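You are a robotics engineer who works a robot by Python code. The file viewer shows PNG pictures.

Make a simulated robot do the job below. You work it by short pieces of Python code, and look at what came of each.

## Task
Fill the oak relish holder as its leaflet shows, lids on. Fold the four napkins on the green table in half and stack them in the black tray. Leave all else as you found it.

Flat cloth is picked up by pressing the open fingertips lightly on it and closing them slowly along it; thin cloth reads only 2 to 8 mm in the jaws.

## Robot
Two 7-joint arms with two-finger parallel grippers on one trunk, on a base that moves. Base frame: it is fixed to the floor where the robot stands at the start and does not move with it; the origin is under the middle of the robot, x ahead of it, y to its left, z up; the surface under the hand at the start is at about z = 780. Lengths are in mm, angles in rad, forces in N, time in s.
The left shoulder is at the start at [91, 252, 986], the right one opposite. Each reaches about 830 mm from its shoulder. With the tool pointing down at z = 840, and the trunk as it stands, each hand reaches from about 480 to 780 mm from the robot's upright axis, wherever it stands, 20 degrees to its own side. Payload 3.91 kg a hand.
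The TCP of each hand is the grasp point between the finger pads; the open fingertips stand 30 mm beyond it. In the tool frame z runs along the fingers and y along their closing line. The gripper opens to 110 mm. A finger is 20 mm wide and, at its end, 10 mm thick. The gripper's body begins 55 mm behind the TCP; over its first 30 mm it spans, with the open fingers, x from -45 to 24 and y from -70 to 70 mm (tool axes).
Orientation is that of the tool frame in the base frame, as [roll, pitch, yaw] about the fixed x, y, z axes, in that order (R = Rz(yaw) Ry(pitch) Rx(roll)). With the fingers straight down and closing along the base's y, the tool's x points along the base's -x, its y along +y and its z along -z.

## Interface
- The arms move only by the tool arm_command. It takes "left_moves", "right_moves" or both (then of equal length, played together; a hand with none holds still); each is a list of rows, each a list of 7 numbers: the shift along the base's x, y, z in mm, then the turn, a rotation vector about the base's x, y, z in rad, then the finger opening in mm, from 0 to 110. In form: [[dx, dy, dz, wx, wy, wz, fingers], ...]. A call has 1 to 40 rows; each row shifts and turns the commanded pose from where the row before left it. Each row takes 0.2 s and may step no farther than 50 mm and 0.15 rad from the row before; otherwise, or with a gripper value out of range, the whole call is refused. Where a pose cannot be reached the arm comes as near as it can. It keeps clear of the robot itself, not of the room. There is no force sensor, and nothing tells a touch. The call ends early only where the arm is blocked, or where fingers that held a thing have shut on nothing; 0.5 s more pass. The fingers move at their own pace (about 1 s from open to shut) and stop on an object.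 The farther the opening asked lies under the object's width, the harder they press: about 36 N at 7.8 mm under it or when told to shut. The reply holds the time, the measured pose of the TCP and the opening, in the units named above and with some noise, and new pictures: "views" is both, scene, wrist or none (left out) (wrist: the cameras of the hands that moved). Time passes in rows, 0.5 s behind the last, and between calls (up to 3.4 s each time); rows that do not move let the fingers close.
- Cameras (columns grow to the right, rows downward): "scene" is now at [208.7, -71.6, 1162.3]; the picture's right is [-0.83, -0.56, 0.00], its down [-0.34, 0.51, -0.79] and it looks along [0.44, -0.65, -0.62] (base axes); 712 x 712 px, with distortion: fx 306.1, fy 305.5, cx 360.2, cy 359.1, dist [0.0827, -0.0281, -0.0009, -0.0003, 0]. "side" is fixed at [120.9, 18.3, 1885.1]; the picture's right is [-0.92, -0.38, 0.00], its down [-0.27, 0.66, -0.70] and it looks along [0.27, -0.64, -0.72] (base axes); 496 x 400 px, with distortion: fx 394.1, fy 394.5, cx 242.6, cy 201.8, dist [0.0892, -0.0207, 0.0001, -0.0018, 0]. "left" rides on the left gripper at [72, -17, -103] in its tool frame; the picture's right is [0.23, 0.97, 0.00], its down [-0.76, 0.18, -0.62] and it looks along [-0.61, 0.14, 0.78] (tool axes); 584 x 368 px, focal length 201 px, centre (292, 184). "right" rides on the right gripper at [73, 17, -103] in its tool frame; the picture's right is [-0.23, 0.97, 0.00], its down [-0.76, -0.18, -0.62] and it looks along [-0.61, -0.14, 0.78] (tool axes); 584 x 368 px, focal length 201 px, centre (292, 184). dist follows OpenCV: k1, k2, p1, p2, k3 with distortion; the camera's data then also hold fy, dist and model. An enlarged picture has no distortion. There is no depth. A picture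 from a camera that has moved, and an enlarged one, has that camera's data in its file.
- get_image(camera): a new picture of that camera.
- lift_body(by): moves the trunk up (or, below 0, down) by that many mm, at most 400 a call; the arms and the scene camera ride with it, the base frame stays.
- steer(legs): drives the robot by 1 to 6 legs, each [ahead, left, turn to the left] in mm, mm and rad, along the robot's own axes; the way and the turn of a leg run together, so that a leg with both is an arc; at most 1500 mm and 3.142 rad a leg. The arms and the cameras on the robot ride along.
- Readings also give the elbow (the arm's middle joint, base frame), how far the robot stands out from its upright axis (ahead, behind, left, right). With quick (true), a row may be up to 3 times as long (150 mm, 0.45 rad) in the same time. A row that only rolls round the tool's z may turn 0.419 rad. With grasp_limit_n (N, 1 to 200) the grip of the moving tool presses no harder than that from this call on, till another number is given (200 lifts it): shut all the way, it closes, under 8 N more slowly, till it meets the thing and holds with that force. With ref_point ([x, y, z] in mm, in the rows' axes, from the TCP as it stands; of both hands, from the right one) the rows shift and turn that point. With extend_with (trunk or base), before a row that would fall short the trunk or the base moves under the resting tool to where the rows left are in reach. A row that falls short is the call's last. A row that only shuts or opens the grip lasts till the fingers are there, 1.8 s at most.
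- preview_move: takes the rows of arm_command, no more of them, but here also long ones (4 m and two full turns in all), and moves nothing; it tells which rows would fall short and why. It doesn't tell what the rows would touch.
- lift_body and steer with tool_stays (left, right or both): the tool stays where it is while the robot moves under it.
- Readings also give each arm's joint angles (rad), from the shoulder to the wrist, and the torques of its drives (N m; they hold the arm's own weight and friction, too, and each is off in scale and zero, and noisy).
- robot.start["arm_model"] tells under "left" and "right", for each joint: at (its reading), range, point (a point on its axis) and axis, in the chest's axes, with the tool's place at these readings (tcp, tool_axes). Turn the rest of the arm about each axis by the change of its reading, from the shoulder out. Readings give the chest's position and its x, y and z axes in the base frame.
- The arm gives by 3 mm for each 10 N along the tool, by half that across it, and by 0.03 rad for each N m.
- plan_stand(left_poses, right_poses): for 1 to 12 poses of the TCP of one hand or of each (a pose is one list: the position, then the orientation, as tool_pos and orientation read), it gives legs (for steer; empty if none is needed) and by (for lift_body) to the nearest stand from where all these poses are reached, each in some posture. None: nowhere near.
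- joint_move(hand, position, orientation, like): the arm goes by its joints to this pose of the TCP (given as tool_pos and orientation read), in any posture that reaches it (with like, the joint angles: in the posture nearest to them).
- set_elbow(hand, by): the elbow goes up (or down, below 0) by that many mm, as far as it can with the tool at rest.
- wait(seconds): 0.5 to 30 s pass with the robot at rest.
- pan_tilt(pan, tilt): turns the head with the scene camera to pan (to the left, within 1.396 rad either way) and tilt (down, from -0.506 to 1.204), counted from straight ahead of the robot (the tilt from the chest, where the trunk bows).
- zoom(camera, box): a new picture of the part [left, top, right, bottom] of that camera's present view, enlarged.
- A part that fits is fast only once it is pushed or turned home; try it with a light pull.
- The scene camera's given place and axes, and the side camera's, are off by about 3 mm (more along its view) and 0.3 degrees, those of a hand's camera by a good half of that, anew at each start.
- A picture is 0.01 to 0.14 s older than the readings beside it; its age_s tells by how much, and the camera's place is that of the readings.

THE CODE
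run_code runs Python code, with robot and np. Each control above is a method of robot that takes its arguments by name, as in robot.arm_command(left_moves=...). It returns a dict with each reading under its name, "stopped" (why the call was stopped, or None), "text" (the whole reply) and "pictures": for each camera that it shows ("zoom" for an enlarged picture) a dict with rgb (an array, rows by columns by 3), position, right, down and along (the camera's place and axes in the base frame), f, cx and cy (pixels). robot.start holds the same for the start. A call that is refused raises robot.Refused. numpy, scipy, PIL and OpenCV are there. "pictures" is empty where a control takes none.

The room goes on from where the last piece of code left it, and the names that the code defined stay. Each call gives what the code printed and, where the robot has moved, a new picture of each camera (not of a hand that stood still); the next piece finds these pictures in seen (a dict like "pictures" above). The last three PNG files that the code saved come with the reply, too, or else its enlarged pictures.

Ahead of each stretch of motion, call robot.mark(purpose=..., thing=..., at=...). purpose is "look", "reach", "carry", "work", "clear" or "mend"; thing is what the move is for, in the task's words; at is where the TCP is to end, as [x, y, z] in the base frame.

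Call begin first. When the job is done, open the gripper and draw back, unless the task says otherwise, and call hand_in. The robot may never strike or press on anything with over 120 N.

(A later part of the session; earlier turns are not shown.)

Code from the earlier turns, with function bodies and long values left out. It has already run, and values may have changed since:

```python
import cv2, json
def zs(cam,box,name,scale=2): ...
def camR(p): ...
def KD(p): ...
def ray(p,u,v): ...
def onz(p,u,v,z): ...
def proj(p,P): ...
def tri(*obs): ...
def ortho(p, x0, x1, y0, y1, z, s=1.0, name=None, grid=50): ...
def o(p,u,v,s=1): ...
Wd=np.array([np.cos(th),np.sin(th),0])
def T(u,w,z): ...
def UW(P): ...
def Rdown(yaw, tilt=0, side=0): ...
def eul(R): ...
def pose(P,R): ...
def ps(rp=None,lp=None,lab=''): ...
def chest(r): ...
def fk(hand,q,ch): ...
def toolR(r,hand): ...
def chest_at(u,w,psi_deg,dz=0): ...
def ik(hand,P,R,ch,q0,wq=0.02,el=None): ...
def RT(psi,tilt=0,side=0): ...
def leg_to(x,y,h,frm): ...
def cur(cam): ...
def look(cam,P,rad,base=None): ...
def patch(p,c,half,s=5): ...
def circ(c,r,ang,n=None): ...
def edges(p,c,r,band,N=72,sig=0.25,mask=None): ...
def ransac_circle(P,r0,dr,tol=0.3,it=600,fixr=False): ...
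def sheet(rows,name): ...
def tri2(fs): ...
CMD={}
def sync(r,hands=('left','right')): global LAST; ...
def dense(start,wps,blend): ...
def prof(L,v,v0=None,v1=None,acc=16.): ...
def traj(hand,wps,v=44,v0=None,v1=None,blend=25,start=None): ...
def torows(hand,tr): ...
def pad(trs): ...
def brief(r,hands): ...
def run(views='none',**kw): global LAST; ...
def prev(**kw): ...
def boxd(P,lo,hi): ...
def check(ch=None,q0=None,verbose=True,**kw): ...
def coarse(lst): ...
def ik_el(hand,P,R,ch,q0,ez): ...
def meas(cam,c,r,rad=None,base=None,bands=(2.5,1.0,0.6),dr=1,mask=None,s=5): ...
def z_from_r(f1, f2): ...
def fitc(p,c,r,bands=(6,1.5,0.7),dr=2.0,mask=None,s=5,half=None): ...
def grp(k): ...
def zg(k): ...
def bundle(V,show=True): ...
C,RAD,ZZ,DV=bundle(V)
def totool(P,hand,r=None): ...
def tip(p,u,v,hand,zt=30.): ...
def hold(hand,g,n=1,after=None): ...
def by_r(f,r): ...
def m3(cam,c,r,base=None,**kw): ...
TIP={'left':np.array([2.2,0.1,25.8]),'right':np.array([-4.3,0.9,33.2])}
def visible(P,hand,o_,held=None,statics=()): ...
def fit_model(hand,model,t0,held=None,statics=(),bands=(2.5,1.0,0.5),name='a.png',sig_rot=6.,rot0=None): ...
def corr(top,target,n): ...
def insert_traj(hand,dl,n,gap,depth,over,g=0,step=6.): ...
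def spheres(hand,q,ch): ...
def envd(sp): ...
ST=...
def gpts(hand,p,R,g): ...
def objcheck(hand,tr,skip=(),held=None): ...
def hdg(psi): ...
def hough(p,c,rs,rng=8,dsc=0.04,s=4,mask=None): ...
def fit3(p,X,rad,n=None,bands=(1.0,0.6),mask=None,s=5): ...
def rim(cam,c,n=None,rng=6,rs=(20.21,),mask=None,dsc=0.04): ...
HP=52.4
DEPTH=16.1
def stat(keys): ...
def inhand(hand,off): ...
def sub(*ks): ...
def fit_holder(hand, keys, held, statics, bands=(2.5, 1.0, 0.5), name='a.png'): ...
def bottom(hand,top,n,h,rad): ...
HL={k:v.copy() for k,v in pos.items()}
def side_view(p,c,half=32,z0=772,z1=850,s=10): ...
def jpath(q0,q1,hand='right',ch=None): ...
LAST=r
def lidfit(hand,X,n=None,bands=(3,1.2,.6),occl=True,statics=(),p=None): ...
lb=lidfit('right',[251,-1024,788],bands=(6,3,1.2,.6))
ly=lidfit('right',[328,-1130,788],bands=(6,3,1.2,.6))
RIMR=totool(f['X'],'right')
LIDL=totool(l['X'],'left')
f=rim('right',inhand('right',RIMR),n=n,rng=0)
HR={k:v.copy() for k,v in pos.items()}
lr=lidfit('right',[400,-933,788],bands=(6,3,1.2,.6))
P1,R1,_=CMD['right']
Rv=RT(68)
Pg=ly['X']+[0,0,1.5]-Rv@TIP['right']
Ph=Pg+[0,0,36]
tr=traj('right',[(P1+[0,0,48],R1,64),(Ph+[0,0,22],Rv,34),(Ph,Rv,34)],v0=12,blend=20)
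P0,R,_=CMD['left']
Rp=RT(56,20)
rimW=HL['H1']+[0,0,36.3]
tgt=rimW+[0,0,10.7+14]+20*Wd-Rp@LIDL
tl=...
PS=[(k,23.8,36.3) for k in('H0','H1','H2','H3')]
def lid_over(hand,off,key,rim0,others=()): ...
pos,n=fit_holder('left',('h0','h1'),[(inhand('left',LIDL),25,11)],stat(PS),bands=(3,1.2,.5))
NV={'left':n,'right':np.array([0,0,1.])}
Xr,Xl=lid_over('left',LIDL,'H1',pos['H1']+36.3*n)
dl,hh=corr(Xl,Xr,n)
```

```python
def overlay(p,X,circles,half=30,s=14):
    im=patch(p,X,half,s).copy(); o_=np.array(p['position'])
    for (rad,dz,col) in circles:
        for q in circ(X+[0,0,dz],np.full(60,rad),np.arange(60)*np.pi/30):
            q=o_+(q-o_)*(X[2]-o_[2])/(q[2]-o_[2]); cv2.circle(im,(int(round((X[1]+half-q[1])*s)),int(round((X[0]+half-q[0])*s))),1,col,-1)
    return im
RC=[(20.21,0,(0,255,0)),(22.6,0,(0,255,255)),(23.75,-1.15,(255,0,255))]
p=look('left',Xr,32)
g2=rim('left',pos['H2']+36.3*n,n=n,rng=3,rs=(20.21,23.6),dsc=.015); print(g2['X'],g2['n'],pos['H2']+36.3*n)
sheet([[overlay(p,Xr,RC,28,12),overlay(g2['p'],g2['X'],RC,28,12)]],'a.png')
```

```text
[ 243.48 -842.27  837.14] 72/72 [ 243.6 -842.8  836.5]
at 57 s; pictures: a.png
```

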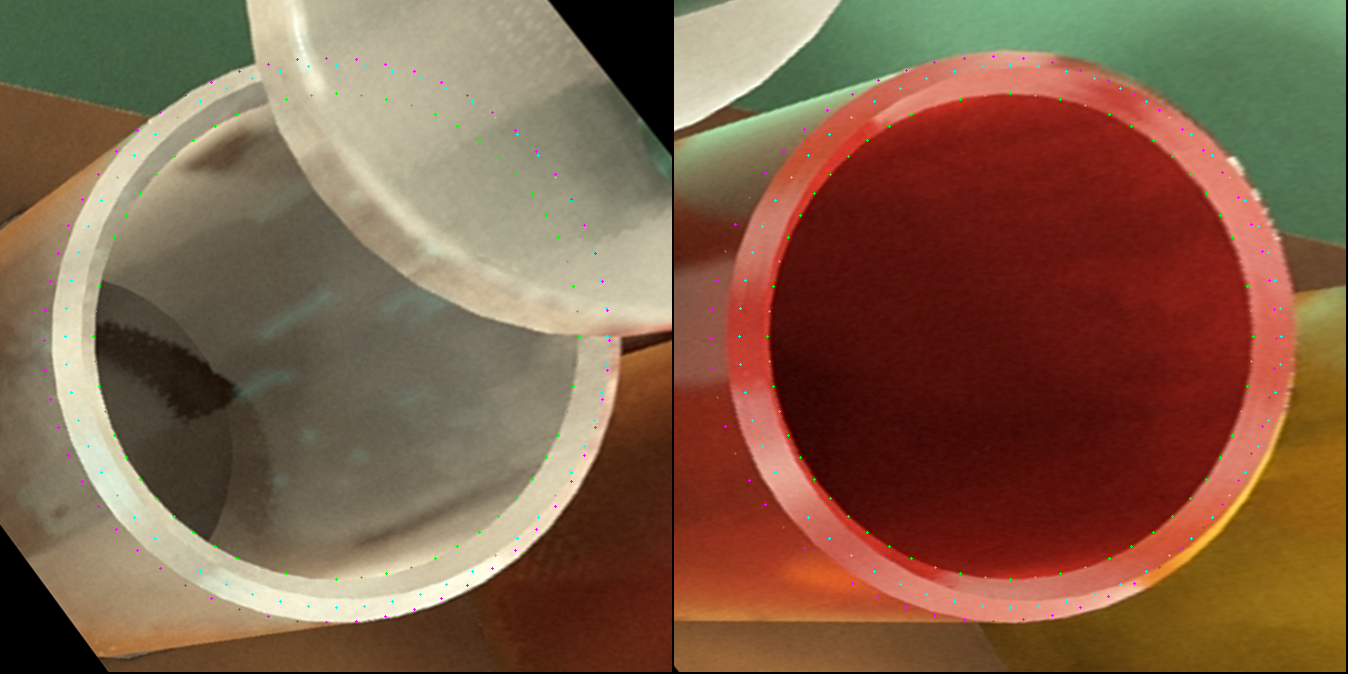

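```python
def goto_gap(hand,Xl,Xr,n,gap):
    P0,R,g=CMD[hand]; Pm=np.array(LAST[hand+'_tool_pos']); d=Xr+n*(10.7+gap)-Xl; lat=d-(d@n)*n; Pt=Pm+d
    return [(P0+(Pt-P0)*.55+n*abs(d@n)*.25,R,g),(Pt+n*3,R,g),(Pt,R,g)]
robot.mark(purpose='carry',thing='white lid',at=(np.array(LAST['left_tool_pos'])+Xr+4.5*n-Xl).tolist())
LIDL=totool(Xl,'left')
r=run(left=goto_gap('left',Xl,Xr,n,2.5))
Xl2=inhand('left',LIDL); corr(Xl2,Xr,n)
p=look('left',Xr,34); l=lidfit('left',Xl2,n,bands=(1.,.6)); corr(l['X'],Xr,n)
sheet([[overlay(p,Xr,[(20.21,0,(0,255,0)),(23.75,0,(255,0,255))],32,12)]],'a.png')
```

```text
left t 58.0 [ 255.7 -773.   880.2] uw [690. 105.] err [0.36 0.2  0.02] [-2. -5. -0.] grip 12.7 elb [ 411.  277. 1077.] chestz 1109.6
   q [2.028, 0.037, -1.649, 1.953, 1.133, -1.48, 1.463] tau [21.59, 1.38, 7.85, 1.25, -0.12, 0.13, -0.09]
height over target 13.22 lateral [ 0.36  0.2  -0.  ]
height over target 13.08 lateral [ 0.48  0.05 -0.  ]
at 58 s; pictures: scene, left, side, a.png
```

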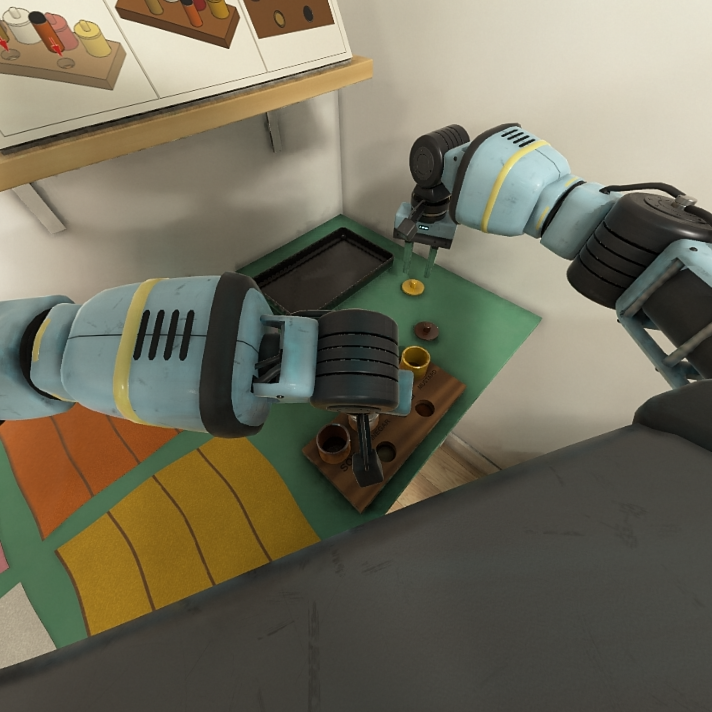

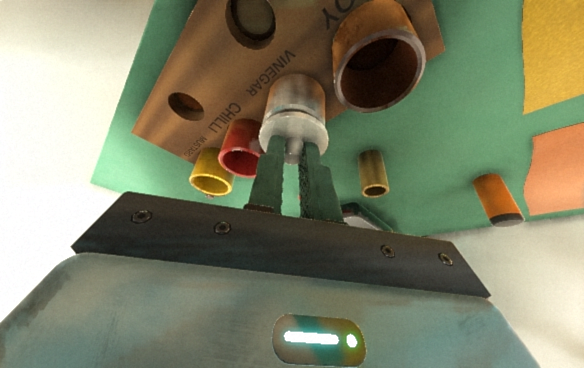

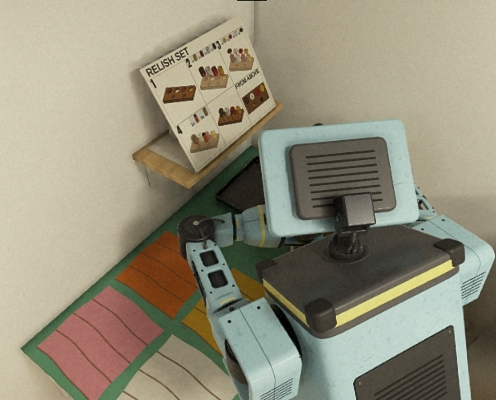

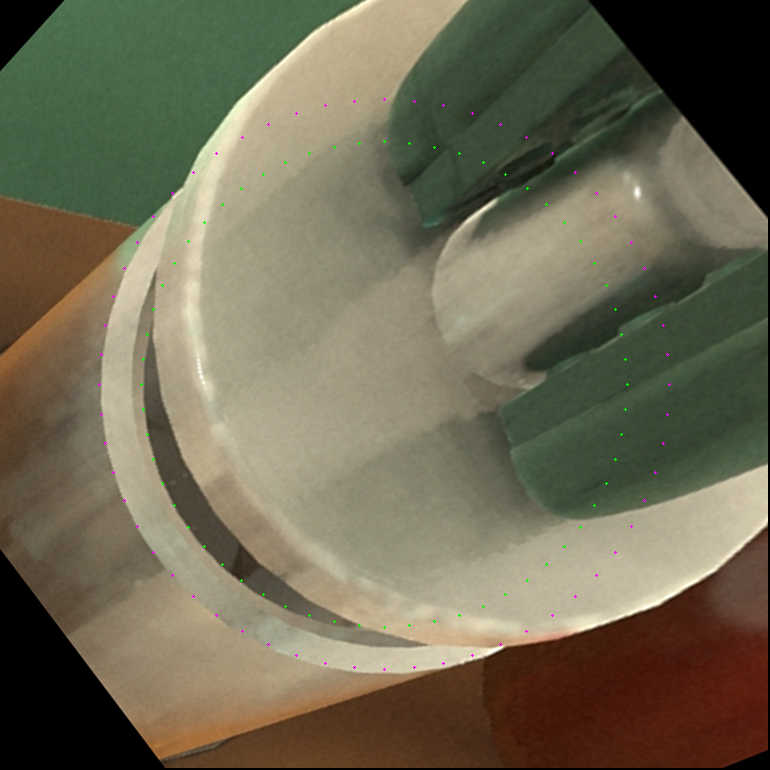

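```python
def press_rows(hand,dl,n,dist,step=3.):
    P0,R,g=CMD[hand]; k=int(np.ceil(dist/step)); return [(P0+dl-n*dist*(i+1)/k,R,g) for i in range(k)]
robot.mark(purpose='work',thing='white lid',at=(CMD['left'][0]-n*8.6).tolist())
r=run(left=press_rows('left',np.array([-.35,0,0]),n,8.6+3.5))
l=lidfit('left',inhand('left',LIDL),n,bands=(1.5,.6)); print(l['n'],totool(l['X'],'left'),LIDL); corr(l['X'],Xr,n)
zl=zs('left',[230,70,360,170],'b.png',1.5)
```

```text
left t 59.3 [ 255.  -773.6  869.9] uw [691. 104.] err [ 0.06 -0.45  1.82] [-5. -6. -0.] grip 12.7 elb [ 411.  276. 1074.] chestz 1110.3
   q [2.021, 0.033, -1.677, 1.95, 1.11, -1.457, 1.473] tau [19.36, 1.01, 5.95, 1.72, 0.36, 0.01, 0.04]
40/40 [ 6.17  0.39 29.01] [ 6.17  0.28 29.01]
height over target 2.93 lateral [-0.17 -0.49 -0.  ]
at 59 s; pictures: scene, left, side, b.png
```

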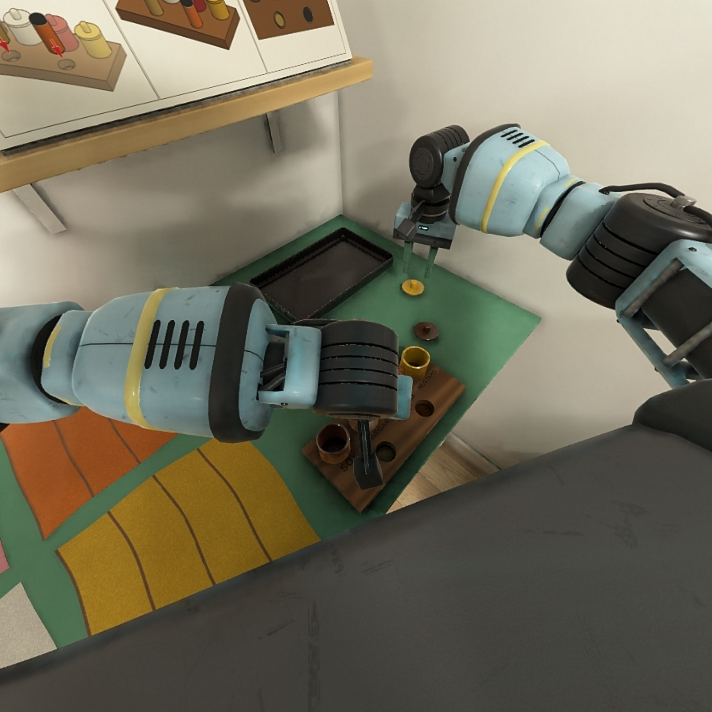

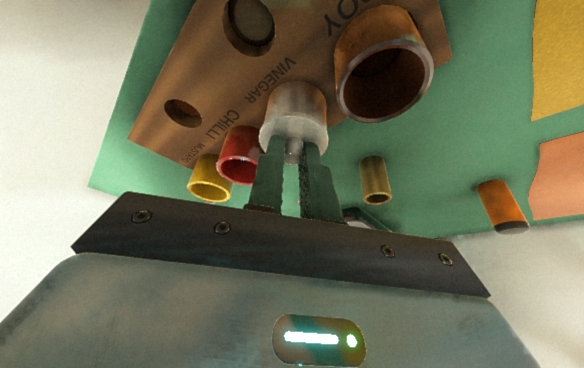

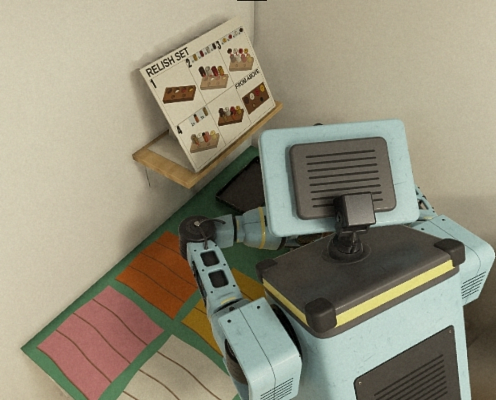

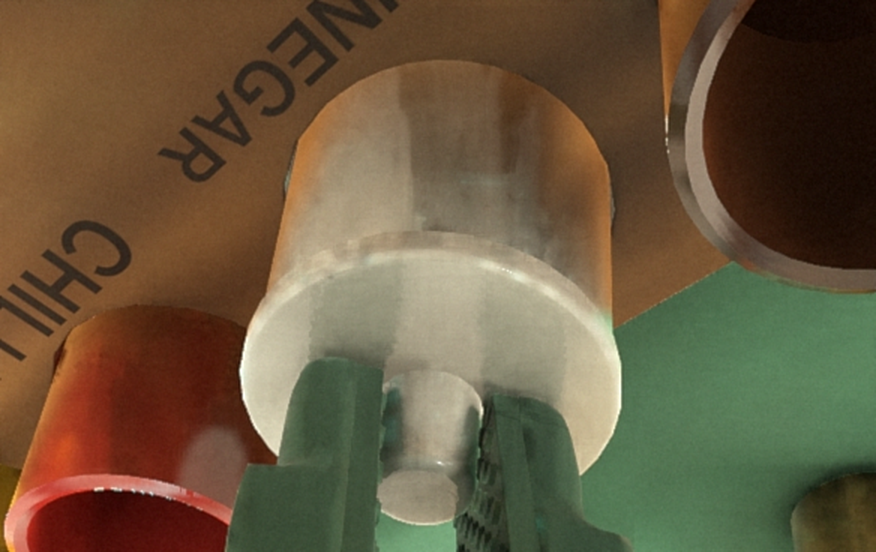

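```python
P0,R,g=CMD['left']; Pc=P0+n*1.8
robot.mark(purpose='work',thing='white lid',at=(Pc+3.5*n).tolist())
r=run(left=[(P0-3*n,R,0),(P0-6*n,R,0)])
l=lidfit('left',inhand('left',LIDL),n,bands=(1.5,.6)); print(l['n'],totool(l['X'],'left'),LIDL); corr(l['X'],Xr,n)
zl=zs('left',[230,70,360,170],'a.png',1.5)
r=run(left=[(Pc-2*n,R,0),(Pc+3.5*n,R,0)])
l=lidfit('left',inhand('left',LIDL),n,bands=(1.5,.6)); print(l['n'],totool(l['X'],'left'),LIDL); corr(l['X'],Xr,n)
zl=zs('left',[230,70,360,170],'b.png',1.5)
```

```text
left t 59.8 [ 254.9 -773.4  869.8] uw [691. 104.] err [-0.01 -0.27  7.72] [-11. -10.   2.] grip 12.7 elb [ 411.  276. 1074.] chestz 1110.4
   q [2.019, 0.033, -1.679, 1.951, 1.101, -1.459, 1.477] tau [12.84, 0.92, 2.03, 1.57, 1.01, 0.24, 0.01]
41/41 [ 6.19  0.23 29.02] [ 6.17  0.28 29.01]
height over target 2.84 lateral [-0.28 -0.5  -0.  ]
left t 60.7 [ 254.8 -772.7  873.2] uw [690. 104.] err [-0.16  0.47 -0.18] [-2. -5. -0.] grip 12.7 elb [ 411.  276. 1075.] chestz 1110.2
   q [2.023, 0.035, -1.667, 1.951, 1.121, -1.466, 1.47] tau [21.87, 1.31, 8.15, 1.06, 0.02, 0.04, -0.07]
28/40 [ 6.68 -0.12 29.86] [ 6.17  0.28 29.01]
height over target 5.24 lateral [-0.95  0.49  0.01]
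at 61 s; pictures: scene, left, side, a.png, b.png
```

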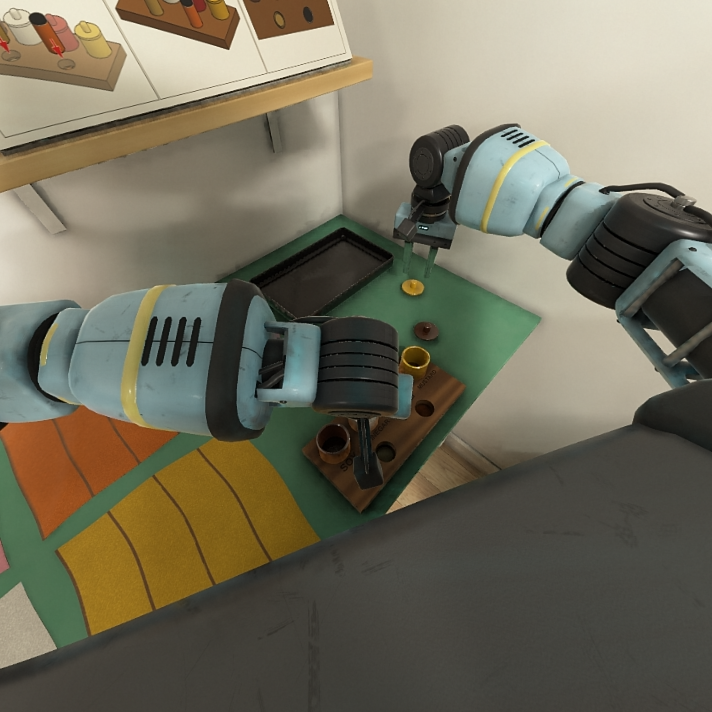

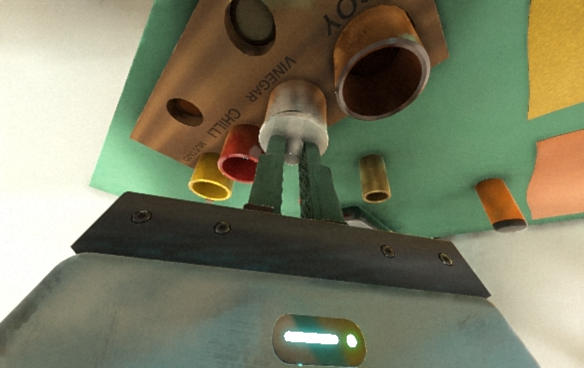

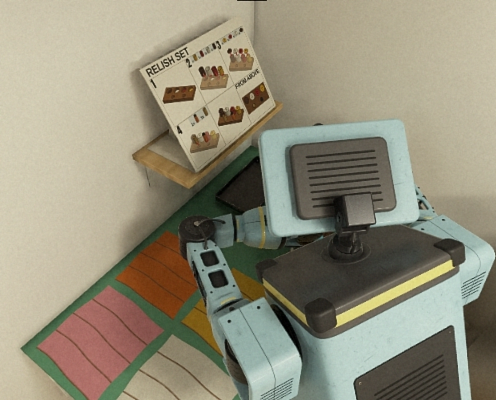

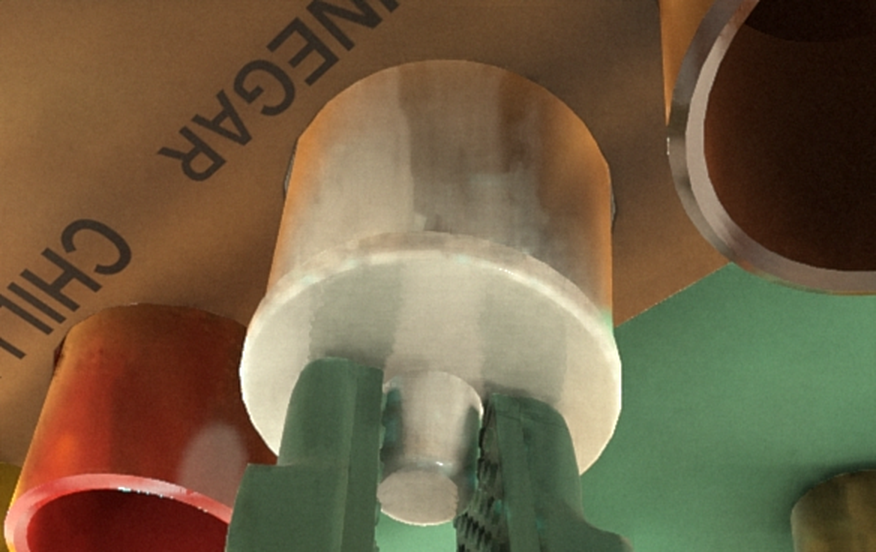

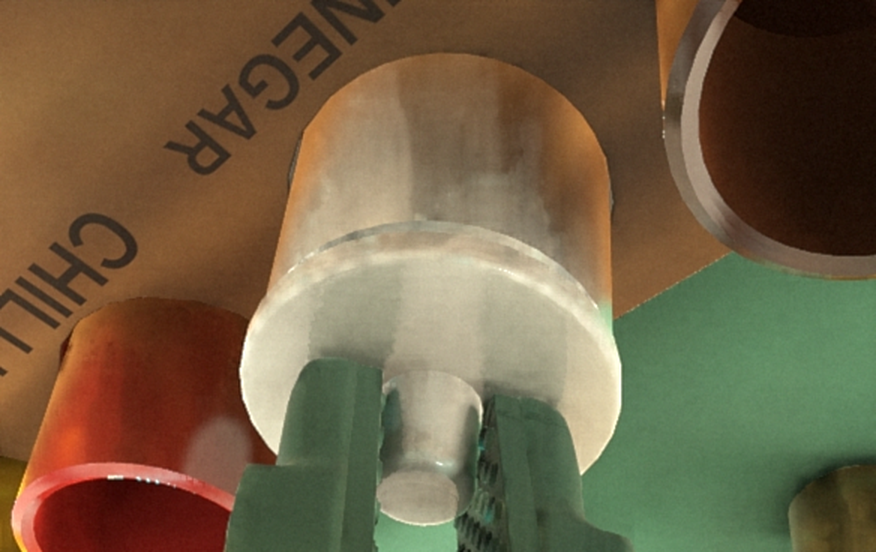

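```python
ch=chest(LAST)
for psi,tl_ in ((30,18),(50,18),(60,18)):
    for z in (860,940):
        P=np.array([*C['h1'],z])+[-2,6,0]-RT(psi,tl_)@np.array([0,0,10.])
        q,e,er,pts=ik('left',P,RT(psi,tl_),ch,LAST['left_joint angles']); print(psi,tl_,z,q,round(e,1),UW(pts[3]).round(0))
SHK=np.array([553,-731,842.])
Rs=RT(50,18); Pg=SHK-[0,0,19]-Rs@TIP['left']; PhL=Pg+[0,0,24]-30*hdg(50)
P0,R,g=CMD['left']
seat=[(Pc-2.5*n,R,0),(Pc-2.5*n,R,30)]
tl=traj('left',[(Pc+[0,0,36],R,32),(T(600,230,900),RT(52,20),48),(T(540,320,880),Rs,50),(PhL,Rs,50)],start=seat[-1],v0=12,blend=20)
ST['wp']=[C['H1'],25,843]; ST['wl']=[C['H1'],7,858]
ly=lidfit('right',ly['X']); print(ly['X'],ly['n']); sheet([[ly['im']]],'a.png')
Rv=CMD['right'][1]; Pgr=ly['X']+[0,0,1.5]-Rv@TIP['right']
tr=traj('right',[(Pgr+[0,0,16],Rv,34),(Pgr,Rv,34)],v=16,v1=5,blend=5)
check(left=tl,right=tr); objcheck('left',tl)
```

```text
30 18 860 [ 1.93 -0.36 -1.6   1.49  1.11 -1.66  1.8 ] 0.1 [ 506.  185. 1051.]
30 18 940 [ 2.17 -0.36 -1.54  1.49  1.34 -1.66  1.81] 0.1 [ 507.  187. 1125.]
50 18 860 [ 1.95 -0.29 -1.62  1.57  1.12 -1.54  1.49] 0.1 [ 493.  203. 1056.]
50 18 940 [ 2.16 -0.3  -1.53  1.57  1.32 -1.56  1.49] 0.1 [ 494.  205. 1123.]
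60 18 860 [ 1.96 -0.26 -1.62  1.59  1.14 -1.48  1.32] 0.0 [ 486.  211. 1058.]
60 18 940 [ 2.15 -0.26 -1.53  1.6   1.33 -1.52  1.32] 0.0 [ 487.  213. 1121.]
[  329.22 -1132.57   789.66] 63/63
clear {('left', 'shelf'): (34, 'wrist', 10), ('left', 'leaf'): (59, 'wrist', 10), ('right', 'rwall'): (52, 'body', 0)} ikerr {'left': np.float64(0.0), 'right': np.float64(0.0)}
   left [ 2.03  0.67 -1.64  1.84  1.27 -1.27  0.84] elbow [ 207.  325. 1082.]
   right [ 1.87  0.5  -1.38  0.84  1.37 -1.51  1.02] elbow [ 942.  -46. 1040.]
left objects {'bp': (18, 0), 'wp': (4, 0), 'shaker': (20, 10), 'wl': (9, 1)}
at 61 s; pictures: a.png
```

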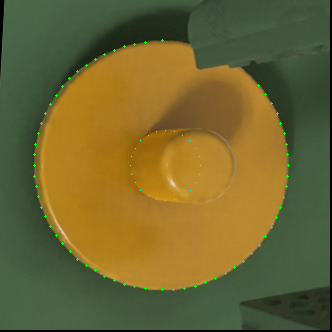

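```python
robot.mark(purpose='work',thing='white lid',at=Pc.tolist())
r=run(left=[(Pc-0.5*n,R,0)]+seat)
robot.mark(purpose='reach',thing='yellow lid (right hand), orange shaker (left hand)',at=Pgr.tolist())
d=pad(dict(left=tl,right=tr+hold('right',0,1,tr)))
r=run(left=d['left'],right=d['right'],grasp_limit_n=25)
l=lidfit('right',ly['X']); LIDR=totool(l['X'],'right'); print(l['X'],l['n'],LIDR)
sheet([[l['im']]],'a.png'); zc=zs('scene',[300,330,470,500],'b.png',1)
```

```text
left t 61.5 [ 254.6 -773.2  869.5] uw [691. 104.] err [-0.33 -0.05  2.12] [-1. -2. -1.] grip 29.4 elb [ 411.  276. 1073.] chestz 1110.3
   q [2.016, 0.033, -1.672, 1.946, 1.114, -1.461, 1.466] tau [18.92, 1.44, 6.63, 0.74, 0.14, 0.11, -0.09]
left t 64.2 [ 537.  -699.2  872.4] uw [559. 364.] err [0.82 0.11 0.18] [ 4.  0. -3.] grip 48.7 elb [ 207.  325. 1084.] chestz 1109.8
   q [2.04, 0.672, -1.646, 1.836, 1.276, -1.264, 0.833] tau [24.01, 2.36, 7.72, 1.32, -0.04, 0.22, -0.03]
right t 64.2 [  327.7 -1128.2   823.7] uw [1022.  250.] err [ 0.1   0.29 -0.66] [-1. -4.  2.] grip 12.7 elb [ 942.  -47. 1039.] chestz 1109.8
   q [1.869, 0.506, -1.374, 0.845, 1.367, -1.504, 1.018] tau [21.6, 0.52, 5.72, 1.66, -0.01, -0.1, 0.0]
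[  329.53 -1132.8    789.94] 35/35 [-4.78  0.89 33.78]
at 64 s; pictures: scene, right, left, side, a.png, b.png
```

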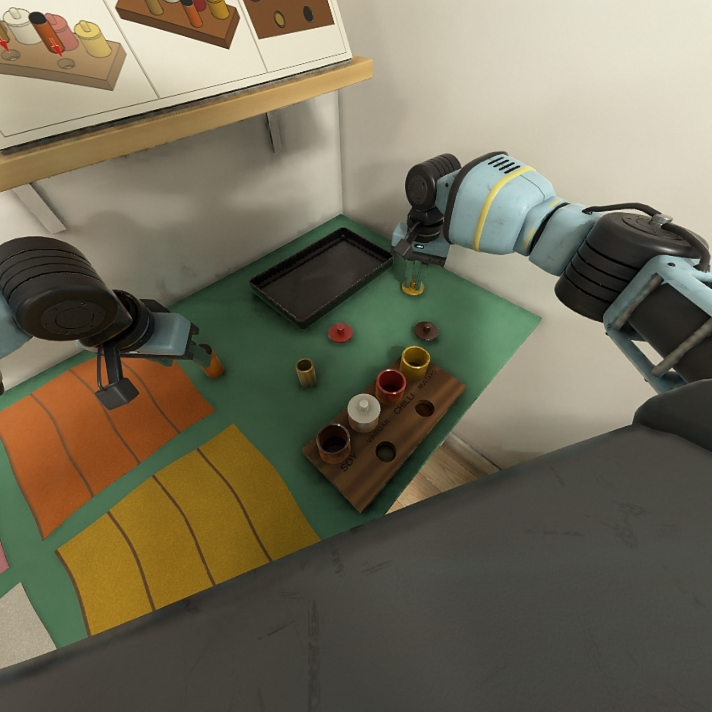

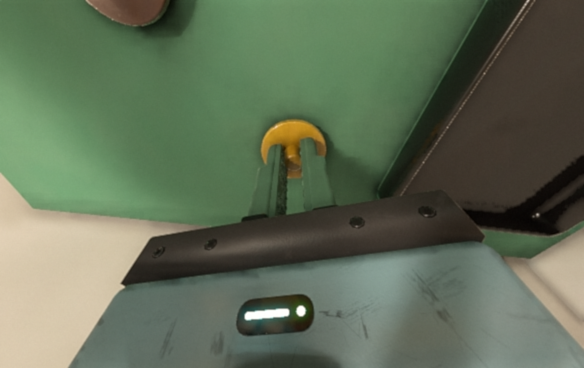

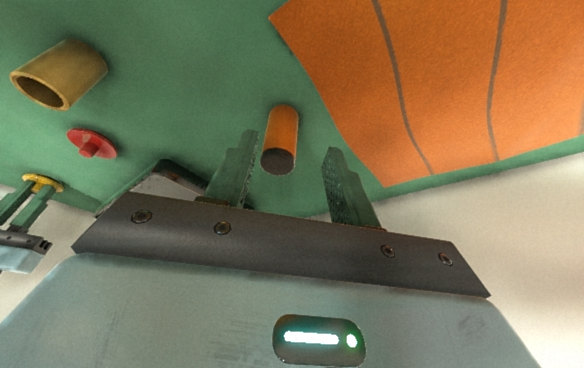

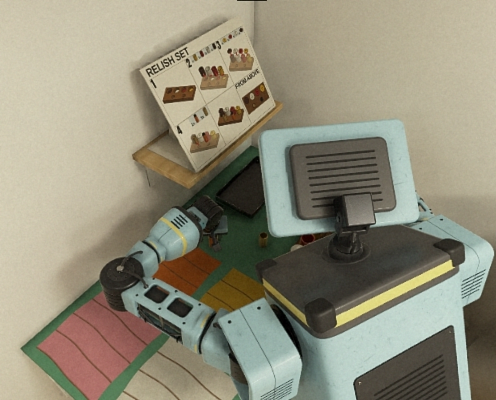

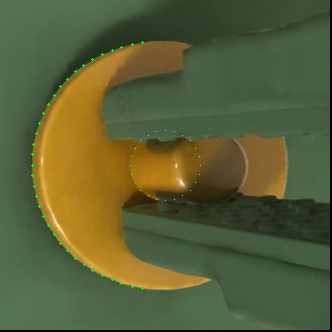

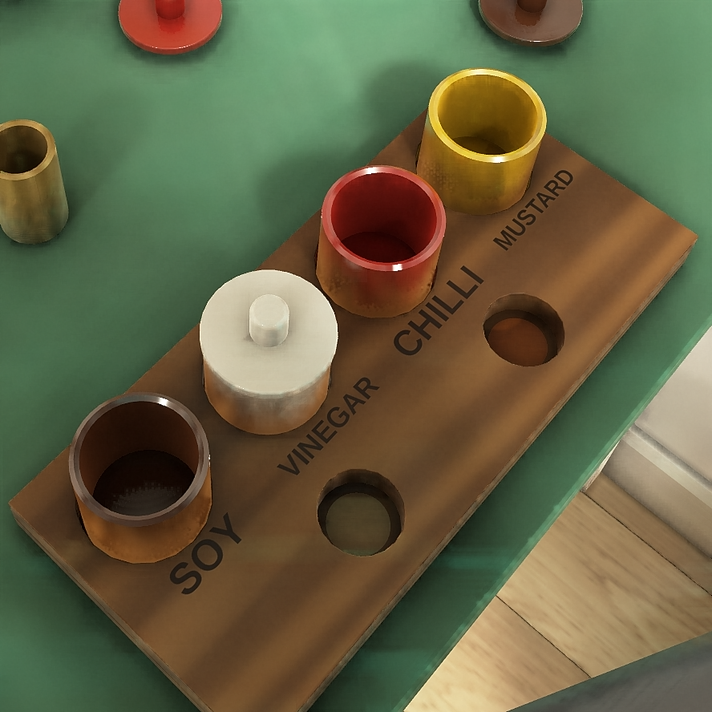

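```python
def carry_lid(key,Rp,via=(),off=None,skip=(),go=True):
    P0,R,_=CMD['right']; rimP=HR[key]+[0,0,36.3]
    tgt=rimP+[0,0,10.7+13]+off-Rp@LIDR
    t=traj('right',[(P0+[0,0,30],R,0)]+[(v,Rp,0) for v in via]+[(tgt,Rp,0)],v=42,v0=8,blend=18)
    check(right=t); objcheck('right',t,skip=skip,held=(LIDR,25,11,13))
    return t,rimP
t,rimP=carry_lid('H3',RT(64),via=[T(900,160,900)],off=26*hdg(58),skip=('yl',))
robot.mark(purpose='carry',thing='yellow lid',at=(rimP+[0,0,4]-RT(64)@LIDR).tolist())
r=run(right=t)
Xr,Xl=lid_over('right',LIDR,'H3',rimP); n=NV['right']; corr(Xl,Xr,n)
```

```text
clear {('right', 'rwall'): (53, 'body', 0)} ikerr {'right': np.float64(0.0)}
   right [ 1.87  0.85 -1.33  1.95  1.46 -1.69  1.69] elbow [ 997. -147. 1054.]
right objects {'yp': (12, 8)}
right t 66.3 [ 240.8 -937.5  895.9] uw [854. 125.] err [-0.    0.54 -0.29] [-1.  3. -2.] grip 12.7 elb [ 997. -147. 1055.] chestz 1109.8
   q [1.874, 0.848, -1.342, 1.944, 1.463, -1.686, 1.698] tau [15.75, 0.12, 7.78, 0.68, 0.08, -0.02, -0.09]
rim [ 233.86 -918.51  837.99] 49/49 lid [ 242.86 -941.89  862.52] 35/35 [-4.75  1.08 33.37] was [-4.78  0.89 33.78]
height over target 24.53 lateral [  9.   -23.37   0.  ]
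at 66 s; pictures: scene, right, side, b.png
```

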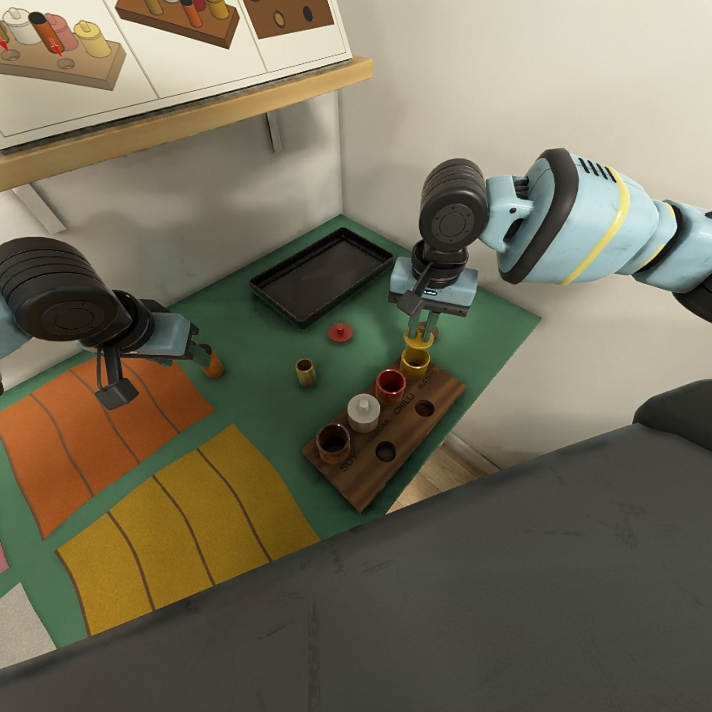

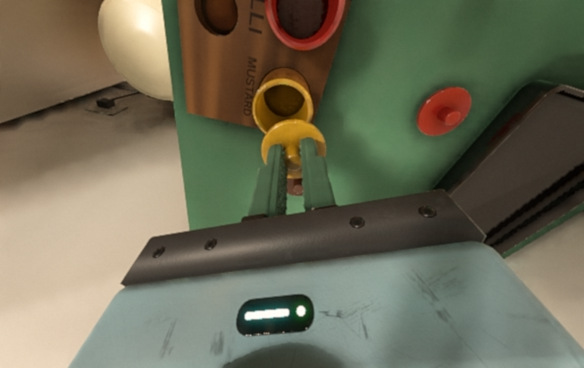

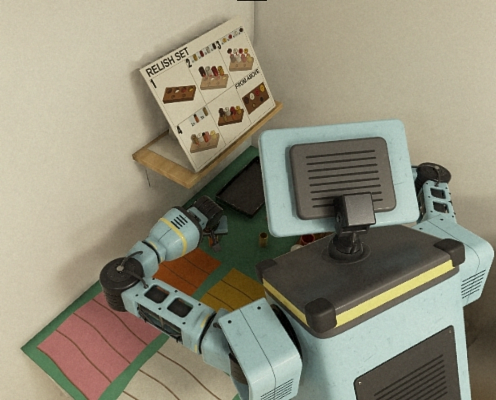

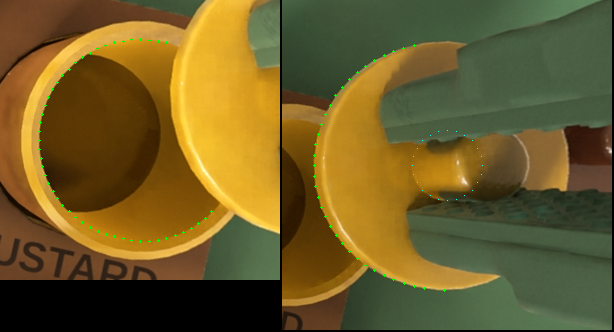

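```python
def seat_lid(hand,Xl,Xr,n,name):
    off=totool(Xl,hand)
    robot.mark(purpose='carry',thing=name,at=(np.array(LAST[hand+'_tool_pos'])+Xr+3.5*n-Xl).tolist())
    run(**{hand:goto_gap(hand,Xl,Xr,n,2.5)})
    dl,hh=corr(inhand(hand,off),Xr,n)
    if np.linalg.norm(dl)>1.5: print('NOT PRESSED'); return
    robot.mark(purpose='work',thing=name,at=(np.array(LAST[hand+'_tool_pos'])+dl-n*(hh-3.5)).tolist())
    run(**{hand:press_rows(hand,dl*.8,n,hh-3.5+4.5,3.6)})
    l=lidfit(hand,inhand(hand,off),n,bands=(1.5,.6)); print(l['n'],totool(l['X'],hand),off); corr(l['X'],Xr,n)
seat_lid('right',Xl,Xr,n,'yellow lid')
zl=zs('right',[230,70,360,170],'b.png',1.5)
lr=lidfit('right',lr['X'],bands=(4,1.5,.6)); print(lr['X'],lr['n']); sheet([[lr['im']]],'a.png')
```

```text
right t 67.3 [ 231.7 -913.6  884. ] uw [833. 111.] err [-0.1   0.53 -0.57] [-1.  3. -2.] grip 12.7 elb [ 996. -149. 1047.] chestz 1109.8
   q [1.843, 0.853, -1.351, 2.028, 1.44, -1.674, 1.775] tau [14.88, 0.5, 7.59, 0.76, -0.04, 0.13, -0.01]
height over target 12.63 lateral [-0.1   0.53  0.  ]
right t 68.4 [ 232.  -914.3  874.1] uw [834. 112.] err [0.11 0.25 3.16] [-7. -2. -2.] grip 12.7 elb [ 995. -150. 1043.] chestz 1109.9
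   q [1.824, 0.852, -1.36, 2.025, 1.412, -1.656, 1.772] tau [11.4, 0.34, 4.93, 1.17, 0.16, 0.22, 0.04]
25/34 [-3.77  1.57 27.26] [-4.75  1.08 33.37]
height over target 8.88 lateral [0.61 0.74 0.  ]
[ 400.04 -935.47  788.92] 43/43
at 68 s; pictures: scene, right, side, b.png, a.png
```

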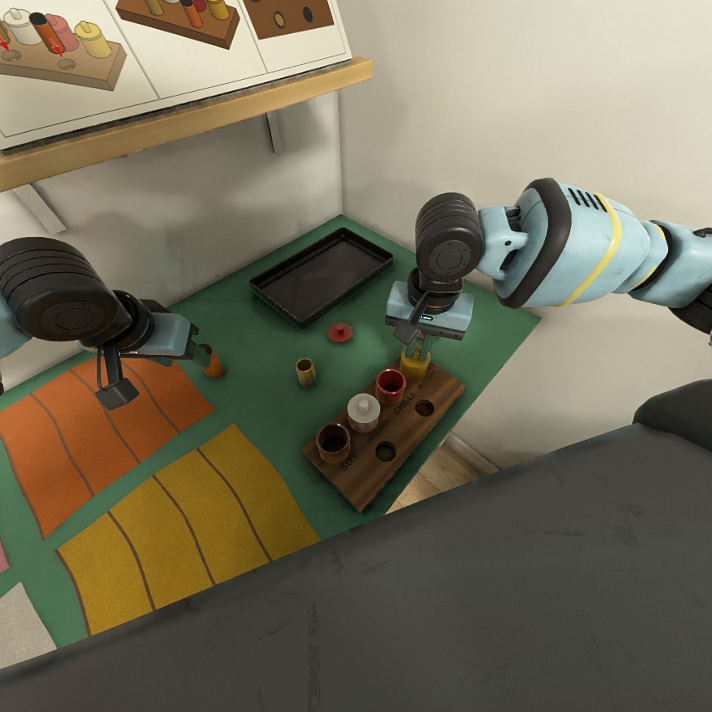

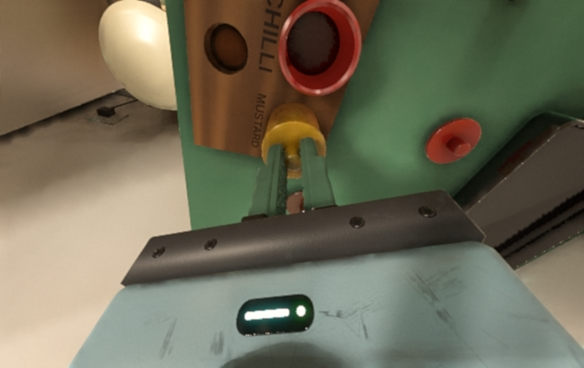

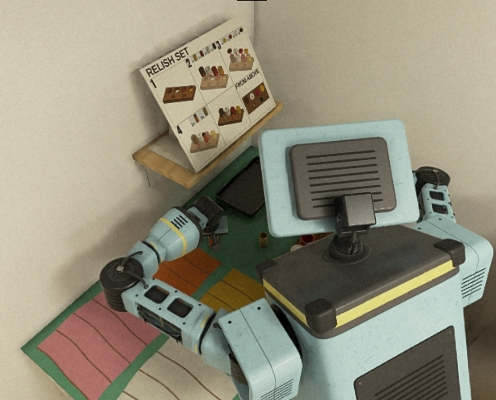

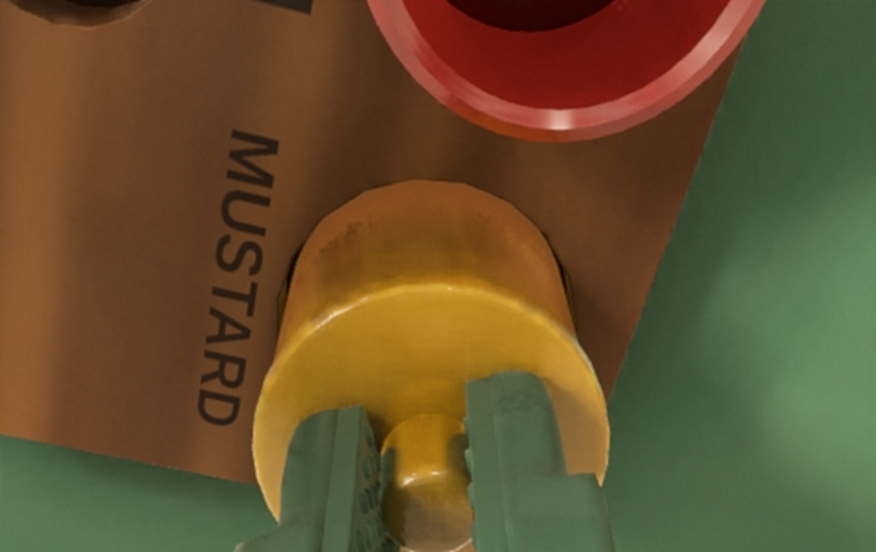

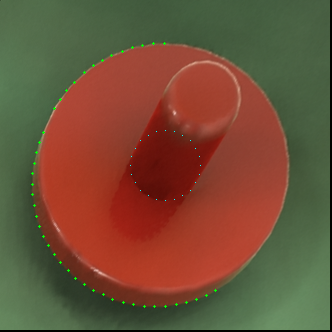

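```python
def next_lid(name_done,name,X,psi,via=()):
    P1,R1,_=CMD['right']; Pm=np.array(LAST['right_tool_pos'])
    robot.mark(purpose='clear',thing=name_done,at=(Pm+[0,0,30]).tolist())
    Rv=RT(psi); Ph=X+[0,0,1.8+34]-Rv@TIP['right']
    rel=[(np.r_[P1[:2],Pm[2]-1],R1,32)]
    t=traj('right',[(rel[0][0]+[0,0,34],R1,32)]+[(v,Rv,32) for v in via]+[(Ph+[0,0,14],Rv,32),(Ph,Rv,32)],start=rel[0],v0=12,blend=18)
    check(right=t); objcheck('right',t); return rel,t,Ph
ST['yp']=[C['H3'],25,843]; ST['yl']=[C['H3'],7,858]
rel,t,Ph=next_lid('yellow lid','red lid',lr['X'],42,via=[T(826,190,902)])
```

```text
clear {} ikerr {'right': np.float64(0.0)}
   right [ 1.9   0.38 -1.41  1.32  1.38 -1.61  1.15] elbow [ 915.  -16. 1043.]
right objects {'yp': (0, 0), 'rl': (20, 8), 'yl': (7, 1)}
at 68 s; pictures: none, as the robot has not moved
```

```python
def do_next(rel,t,Ph,name,X):
    global LIDR
    run(right=rel)
    robot.mark(purpose='reach',thing=name,at=(Ph-[0,0,34]).tolist())
    run(right=t)
    l=lidfit('right',X,bands=(4,1.5,.6)); print(l['X'],l['n']); a,b_=map(int,l['n'].split('/'))
    if a<0.85*b_ or np.linalg.norm(l['X']-X)>6: sheet([[l['im']]],'a.png'); print('CHECK FIT'); return l
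    return grasp_lid(l)
def grasp_lid(l):
    global LIDR
    Rv=CMD['right'][1]; Pg=l['X']+[0,0,1.8]-Rv@TIP['right']
    t=traj('right',[(Pg+[0,0,16],Rv,32),(Pg,Rv,32)],v=16,v1=5,blend=5); run(right=t+hold('right',0,1,t),grasp_limit_n=25)
    l2=lidfit('right',l['X'],bands=(1.5,.6)); LIDR=totool(l2['X'],'right'); print(l2['X'],l2['n'],LIDR); sheet([[l['im'],l2['im']]],'a.png'); return l2
l=do_next(rel,t,Ph,'red lid',lr['X'])
```

```text
right t 69.0 [ 232.5 -914.7  874. ] uw [834. 112.] err [ 0.61 -0.15  0.9 ] [-2.  1. -2.] grip 31.6 elb [ 995. -149. 1043.] chestz 1109.8
   q [1.824, 0.852, -1.358, 2.021, 1.417, -1.658, 1.77] tau [12.83, 0.57, 6.14, 0.9, 0.11, 0.23, -0.06]
right t 71.2 [ 397.  -932.1  857.8] uw [816. 277.] err [ 0.2   0.41 -0.12] [-0.  4.  0.] grip 31.6 elb [ 915.  -15. 1041.] chestz 1109.7
   q [1.89, 0.38, -1.401, 1.316, 1.367, -1.616, 1.155] tau [20.03, 0.06, 7.47, 1.83, -0.09, 0.13, 0.02]
[ 400.15 -933.06  789.94] 58/58
right t 73.4 [ 396.8 -929.4  824.8] uw [813. 276.] err [-0.1   0.7  -0.14] [-2.  3. -2.] grip 12.7 elb [ 912.  -15. 1028.] chestz 1108.8
   q [1.855, 0.374, -1.443, 1.302, 1.347, -1.553, 1.155] tau [20.22, -0.83, 7.18, 1.66, 0.04, 0.03, -0.04]
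[ 400.1  -932.79  790.06] 35/35 [-4.68  0.83 34.74]
at 73 s; pictures: scene, right, side, a.png
```

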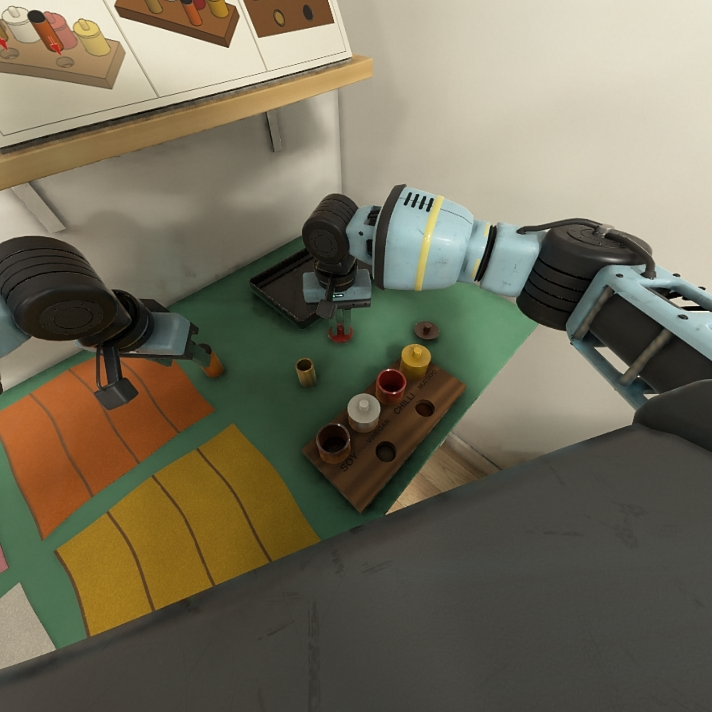

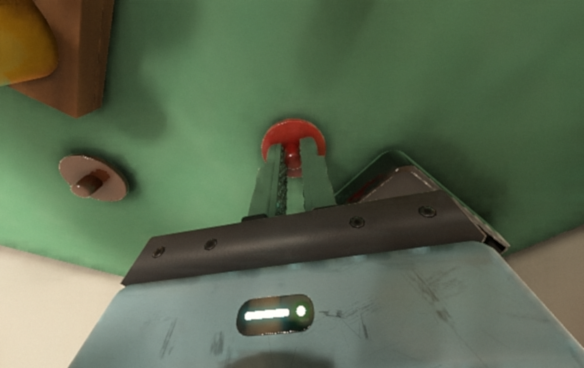

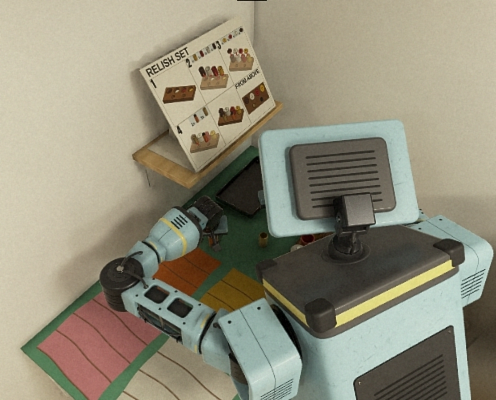

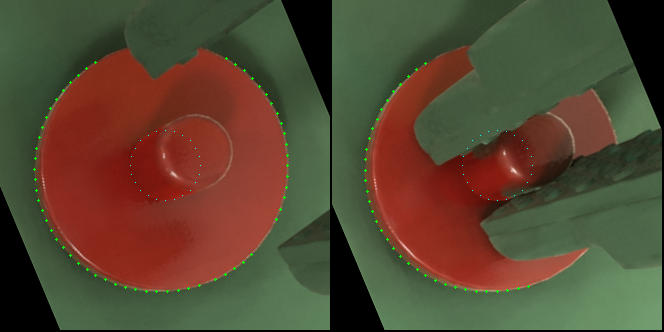

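```python
t,rimP=carry_lid('H2',RT(42),via=[T(790,200,897)],off=26*hdg(18),skip=('rl',))
robot.mark(purpose='carry',thing='red lid',at=(rimP+[0,0,3]-RT(42)@LIDR).tolist())
r=run(right=t)
Xr,Xl=lid_over('right',LIDR,'H2',rimP); corr(Xl,Xr,n)
```

```text
clear {} ikerr {'right': np.float64(0.0)}
   right [ 1.9   0.69 -1.37  2.01  1.46 -1.7   1.54] elbow [ 976.  -97. 1051.]
right objects {'rp': (12, 5), 'yp': (14, 6)}
right t 75.2 [ 267.5 -863.7  896.8] uw [777. 136.] err [-0.42  0.25 -0.27] [-1.  1. -2.] grip 12.7 elb [ 976.  -97. 1049.] chestz 1108.8
   q [1.888, 0.688, -1.365, 2.011, 1.459, -1.707, 1.541] tau [16.29, 0.06, 8.18, 1.5, 0.11, -0.02, 0.02]
rim [ 249.15 -852.34  838.25] 49/50 lid [ 270.8  -867.1   862.83] 36/36 [-4.69  0.74 33.97] was [-4.68  0.83 34.74]
height over target 24.58 lateral [ 21.64 -14.76   0.  ]
at 75 s; pictures: scene, right, side, b.png
```

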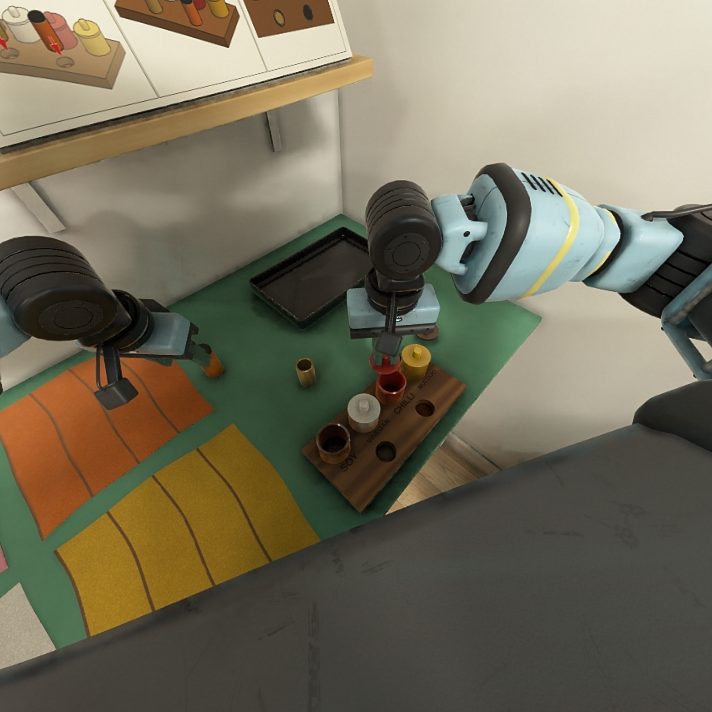

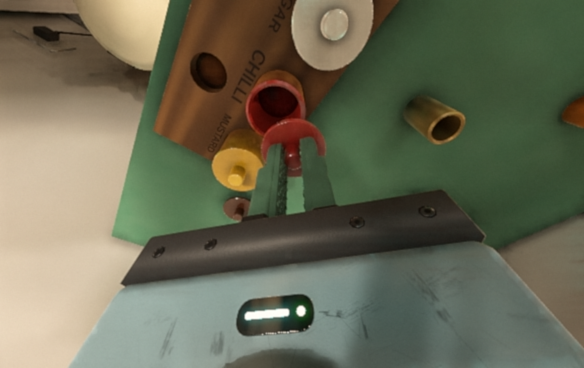

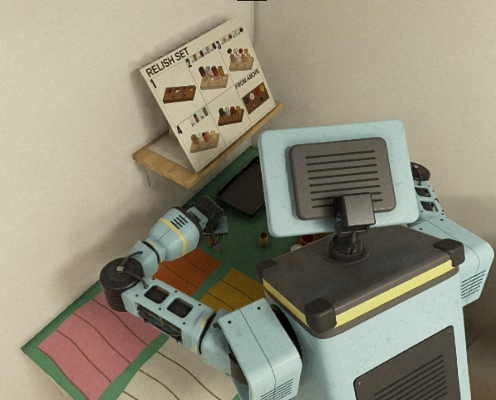

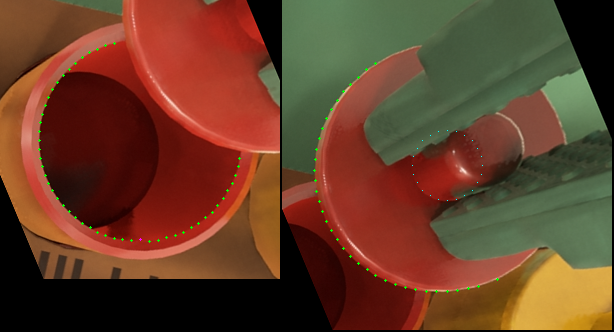

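```python
def seat_lid(hand,Xl,Xr,n,name):
    off=totool(Xl,hand)
    robot.mark(purpose='carry',thing=name,at=(np.array(LAST[hand+'_tool_pos'])+Xr+3*n-Xl).tolist())
    run(**{hand:goto_gap(hand,Xl,Xr,n,2.5)})
    dl,hh=corr(inhand(hand,off),Xr,n)
    if np.linalg.norm(dl)>1.5: print('NOT PRESSED'); return
    robot.mark(purpose='work',thing=name,at=(np.array(LAST[hand+'_tool_pos'])+dl-n*(hh-3)).tolist())
    run(**{hand:press_rows(hand,dl*.8,n,hh-3+4.5,3.8)})
    return corr(inhand(hand,off),Xr,n)[1]
hh=seat_lid('right',Xl,Xr,n,'red lid')
zl=zs('right',[230,70,360,170],'b.png',1.5)
ST['rp']=[C['H2'],25,843]; ST['rl']=[C['H2'],7,858]
rel,t,Ph=next_lid('red lid','brown lid',lb['X']+[1,1,1.5],66,via=[T(900,150,905)])
```

```text
right t 76.3 [ 245.6 -848.5  885.5] uw [766. 111.] err [-0.26  0.44  0.08] [-3.  0. -2.] grip 12.7 elb [ 980. -108. 1041.] chestz 1108.8
   q [1.854, 0.723, -1.374, 2.112, 1.436, -1.696, 1.604] tau [14.8, -0.01, 7.23, 1.22, -0.12, 0.08, 0.01]
height over target 13.29 lateral [-0.22  0.38  0.  ]
right t 77.4 [ 246.1 -849.   875.1] uw [767. 112.] err [0.07 0.25 4.47] [-4. -1. -2.] grip 12.7 elb [ 979. -110. 1036.] chestz 1109.2
   q [1.834, 0.723, -1.384, 2.105, 1.408, -1.682, 1.595] tau [10.61, 0.03, 4.33, 0.49, -0.29, 0.33, 0.03]
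height over target 2.9 lateral [ 0.32 -0.17  0.  ]
clear {} ikerr {'right': np.float64(0.0)}
   right [ 1.83  0.86 -1.35  1.66  1.4  -1.61  1.44] elbow [ 996. -152. 1043.]
right objects {'wp': (19, 0), 'rp': (0, 0), 'yp': (12, 0), 'rl': (9, 0), 'bl': (21, 7), 'yl': (15, 2)}
at 77 s; pictures: scene, right, side, b.png
```

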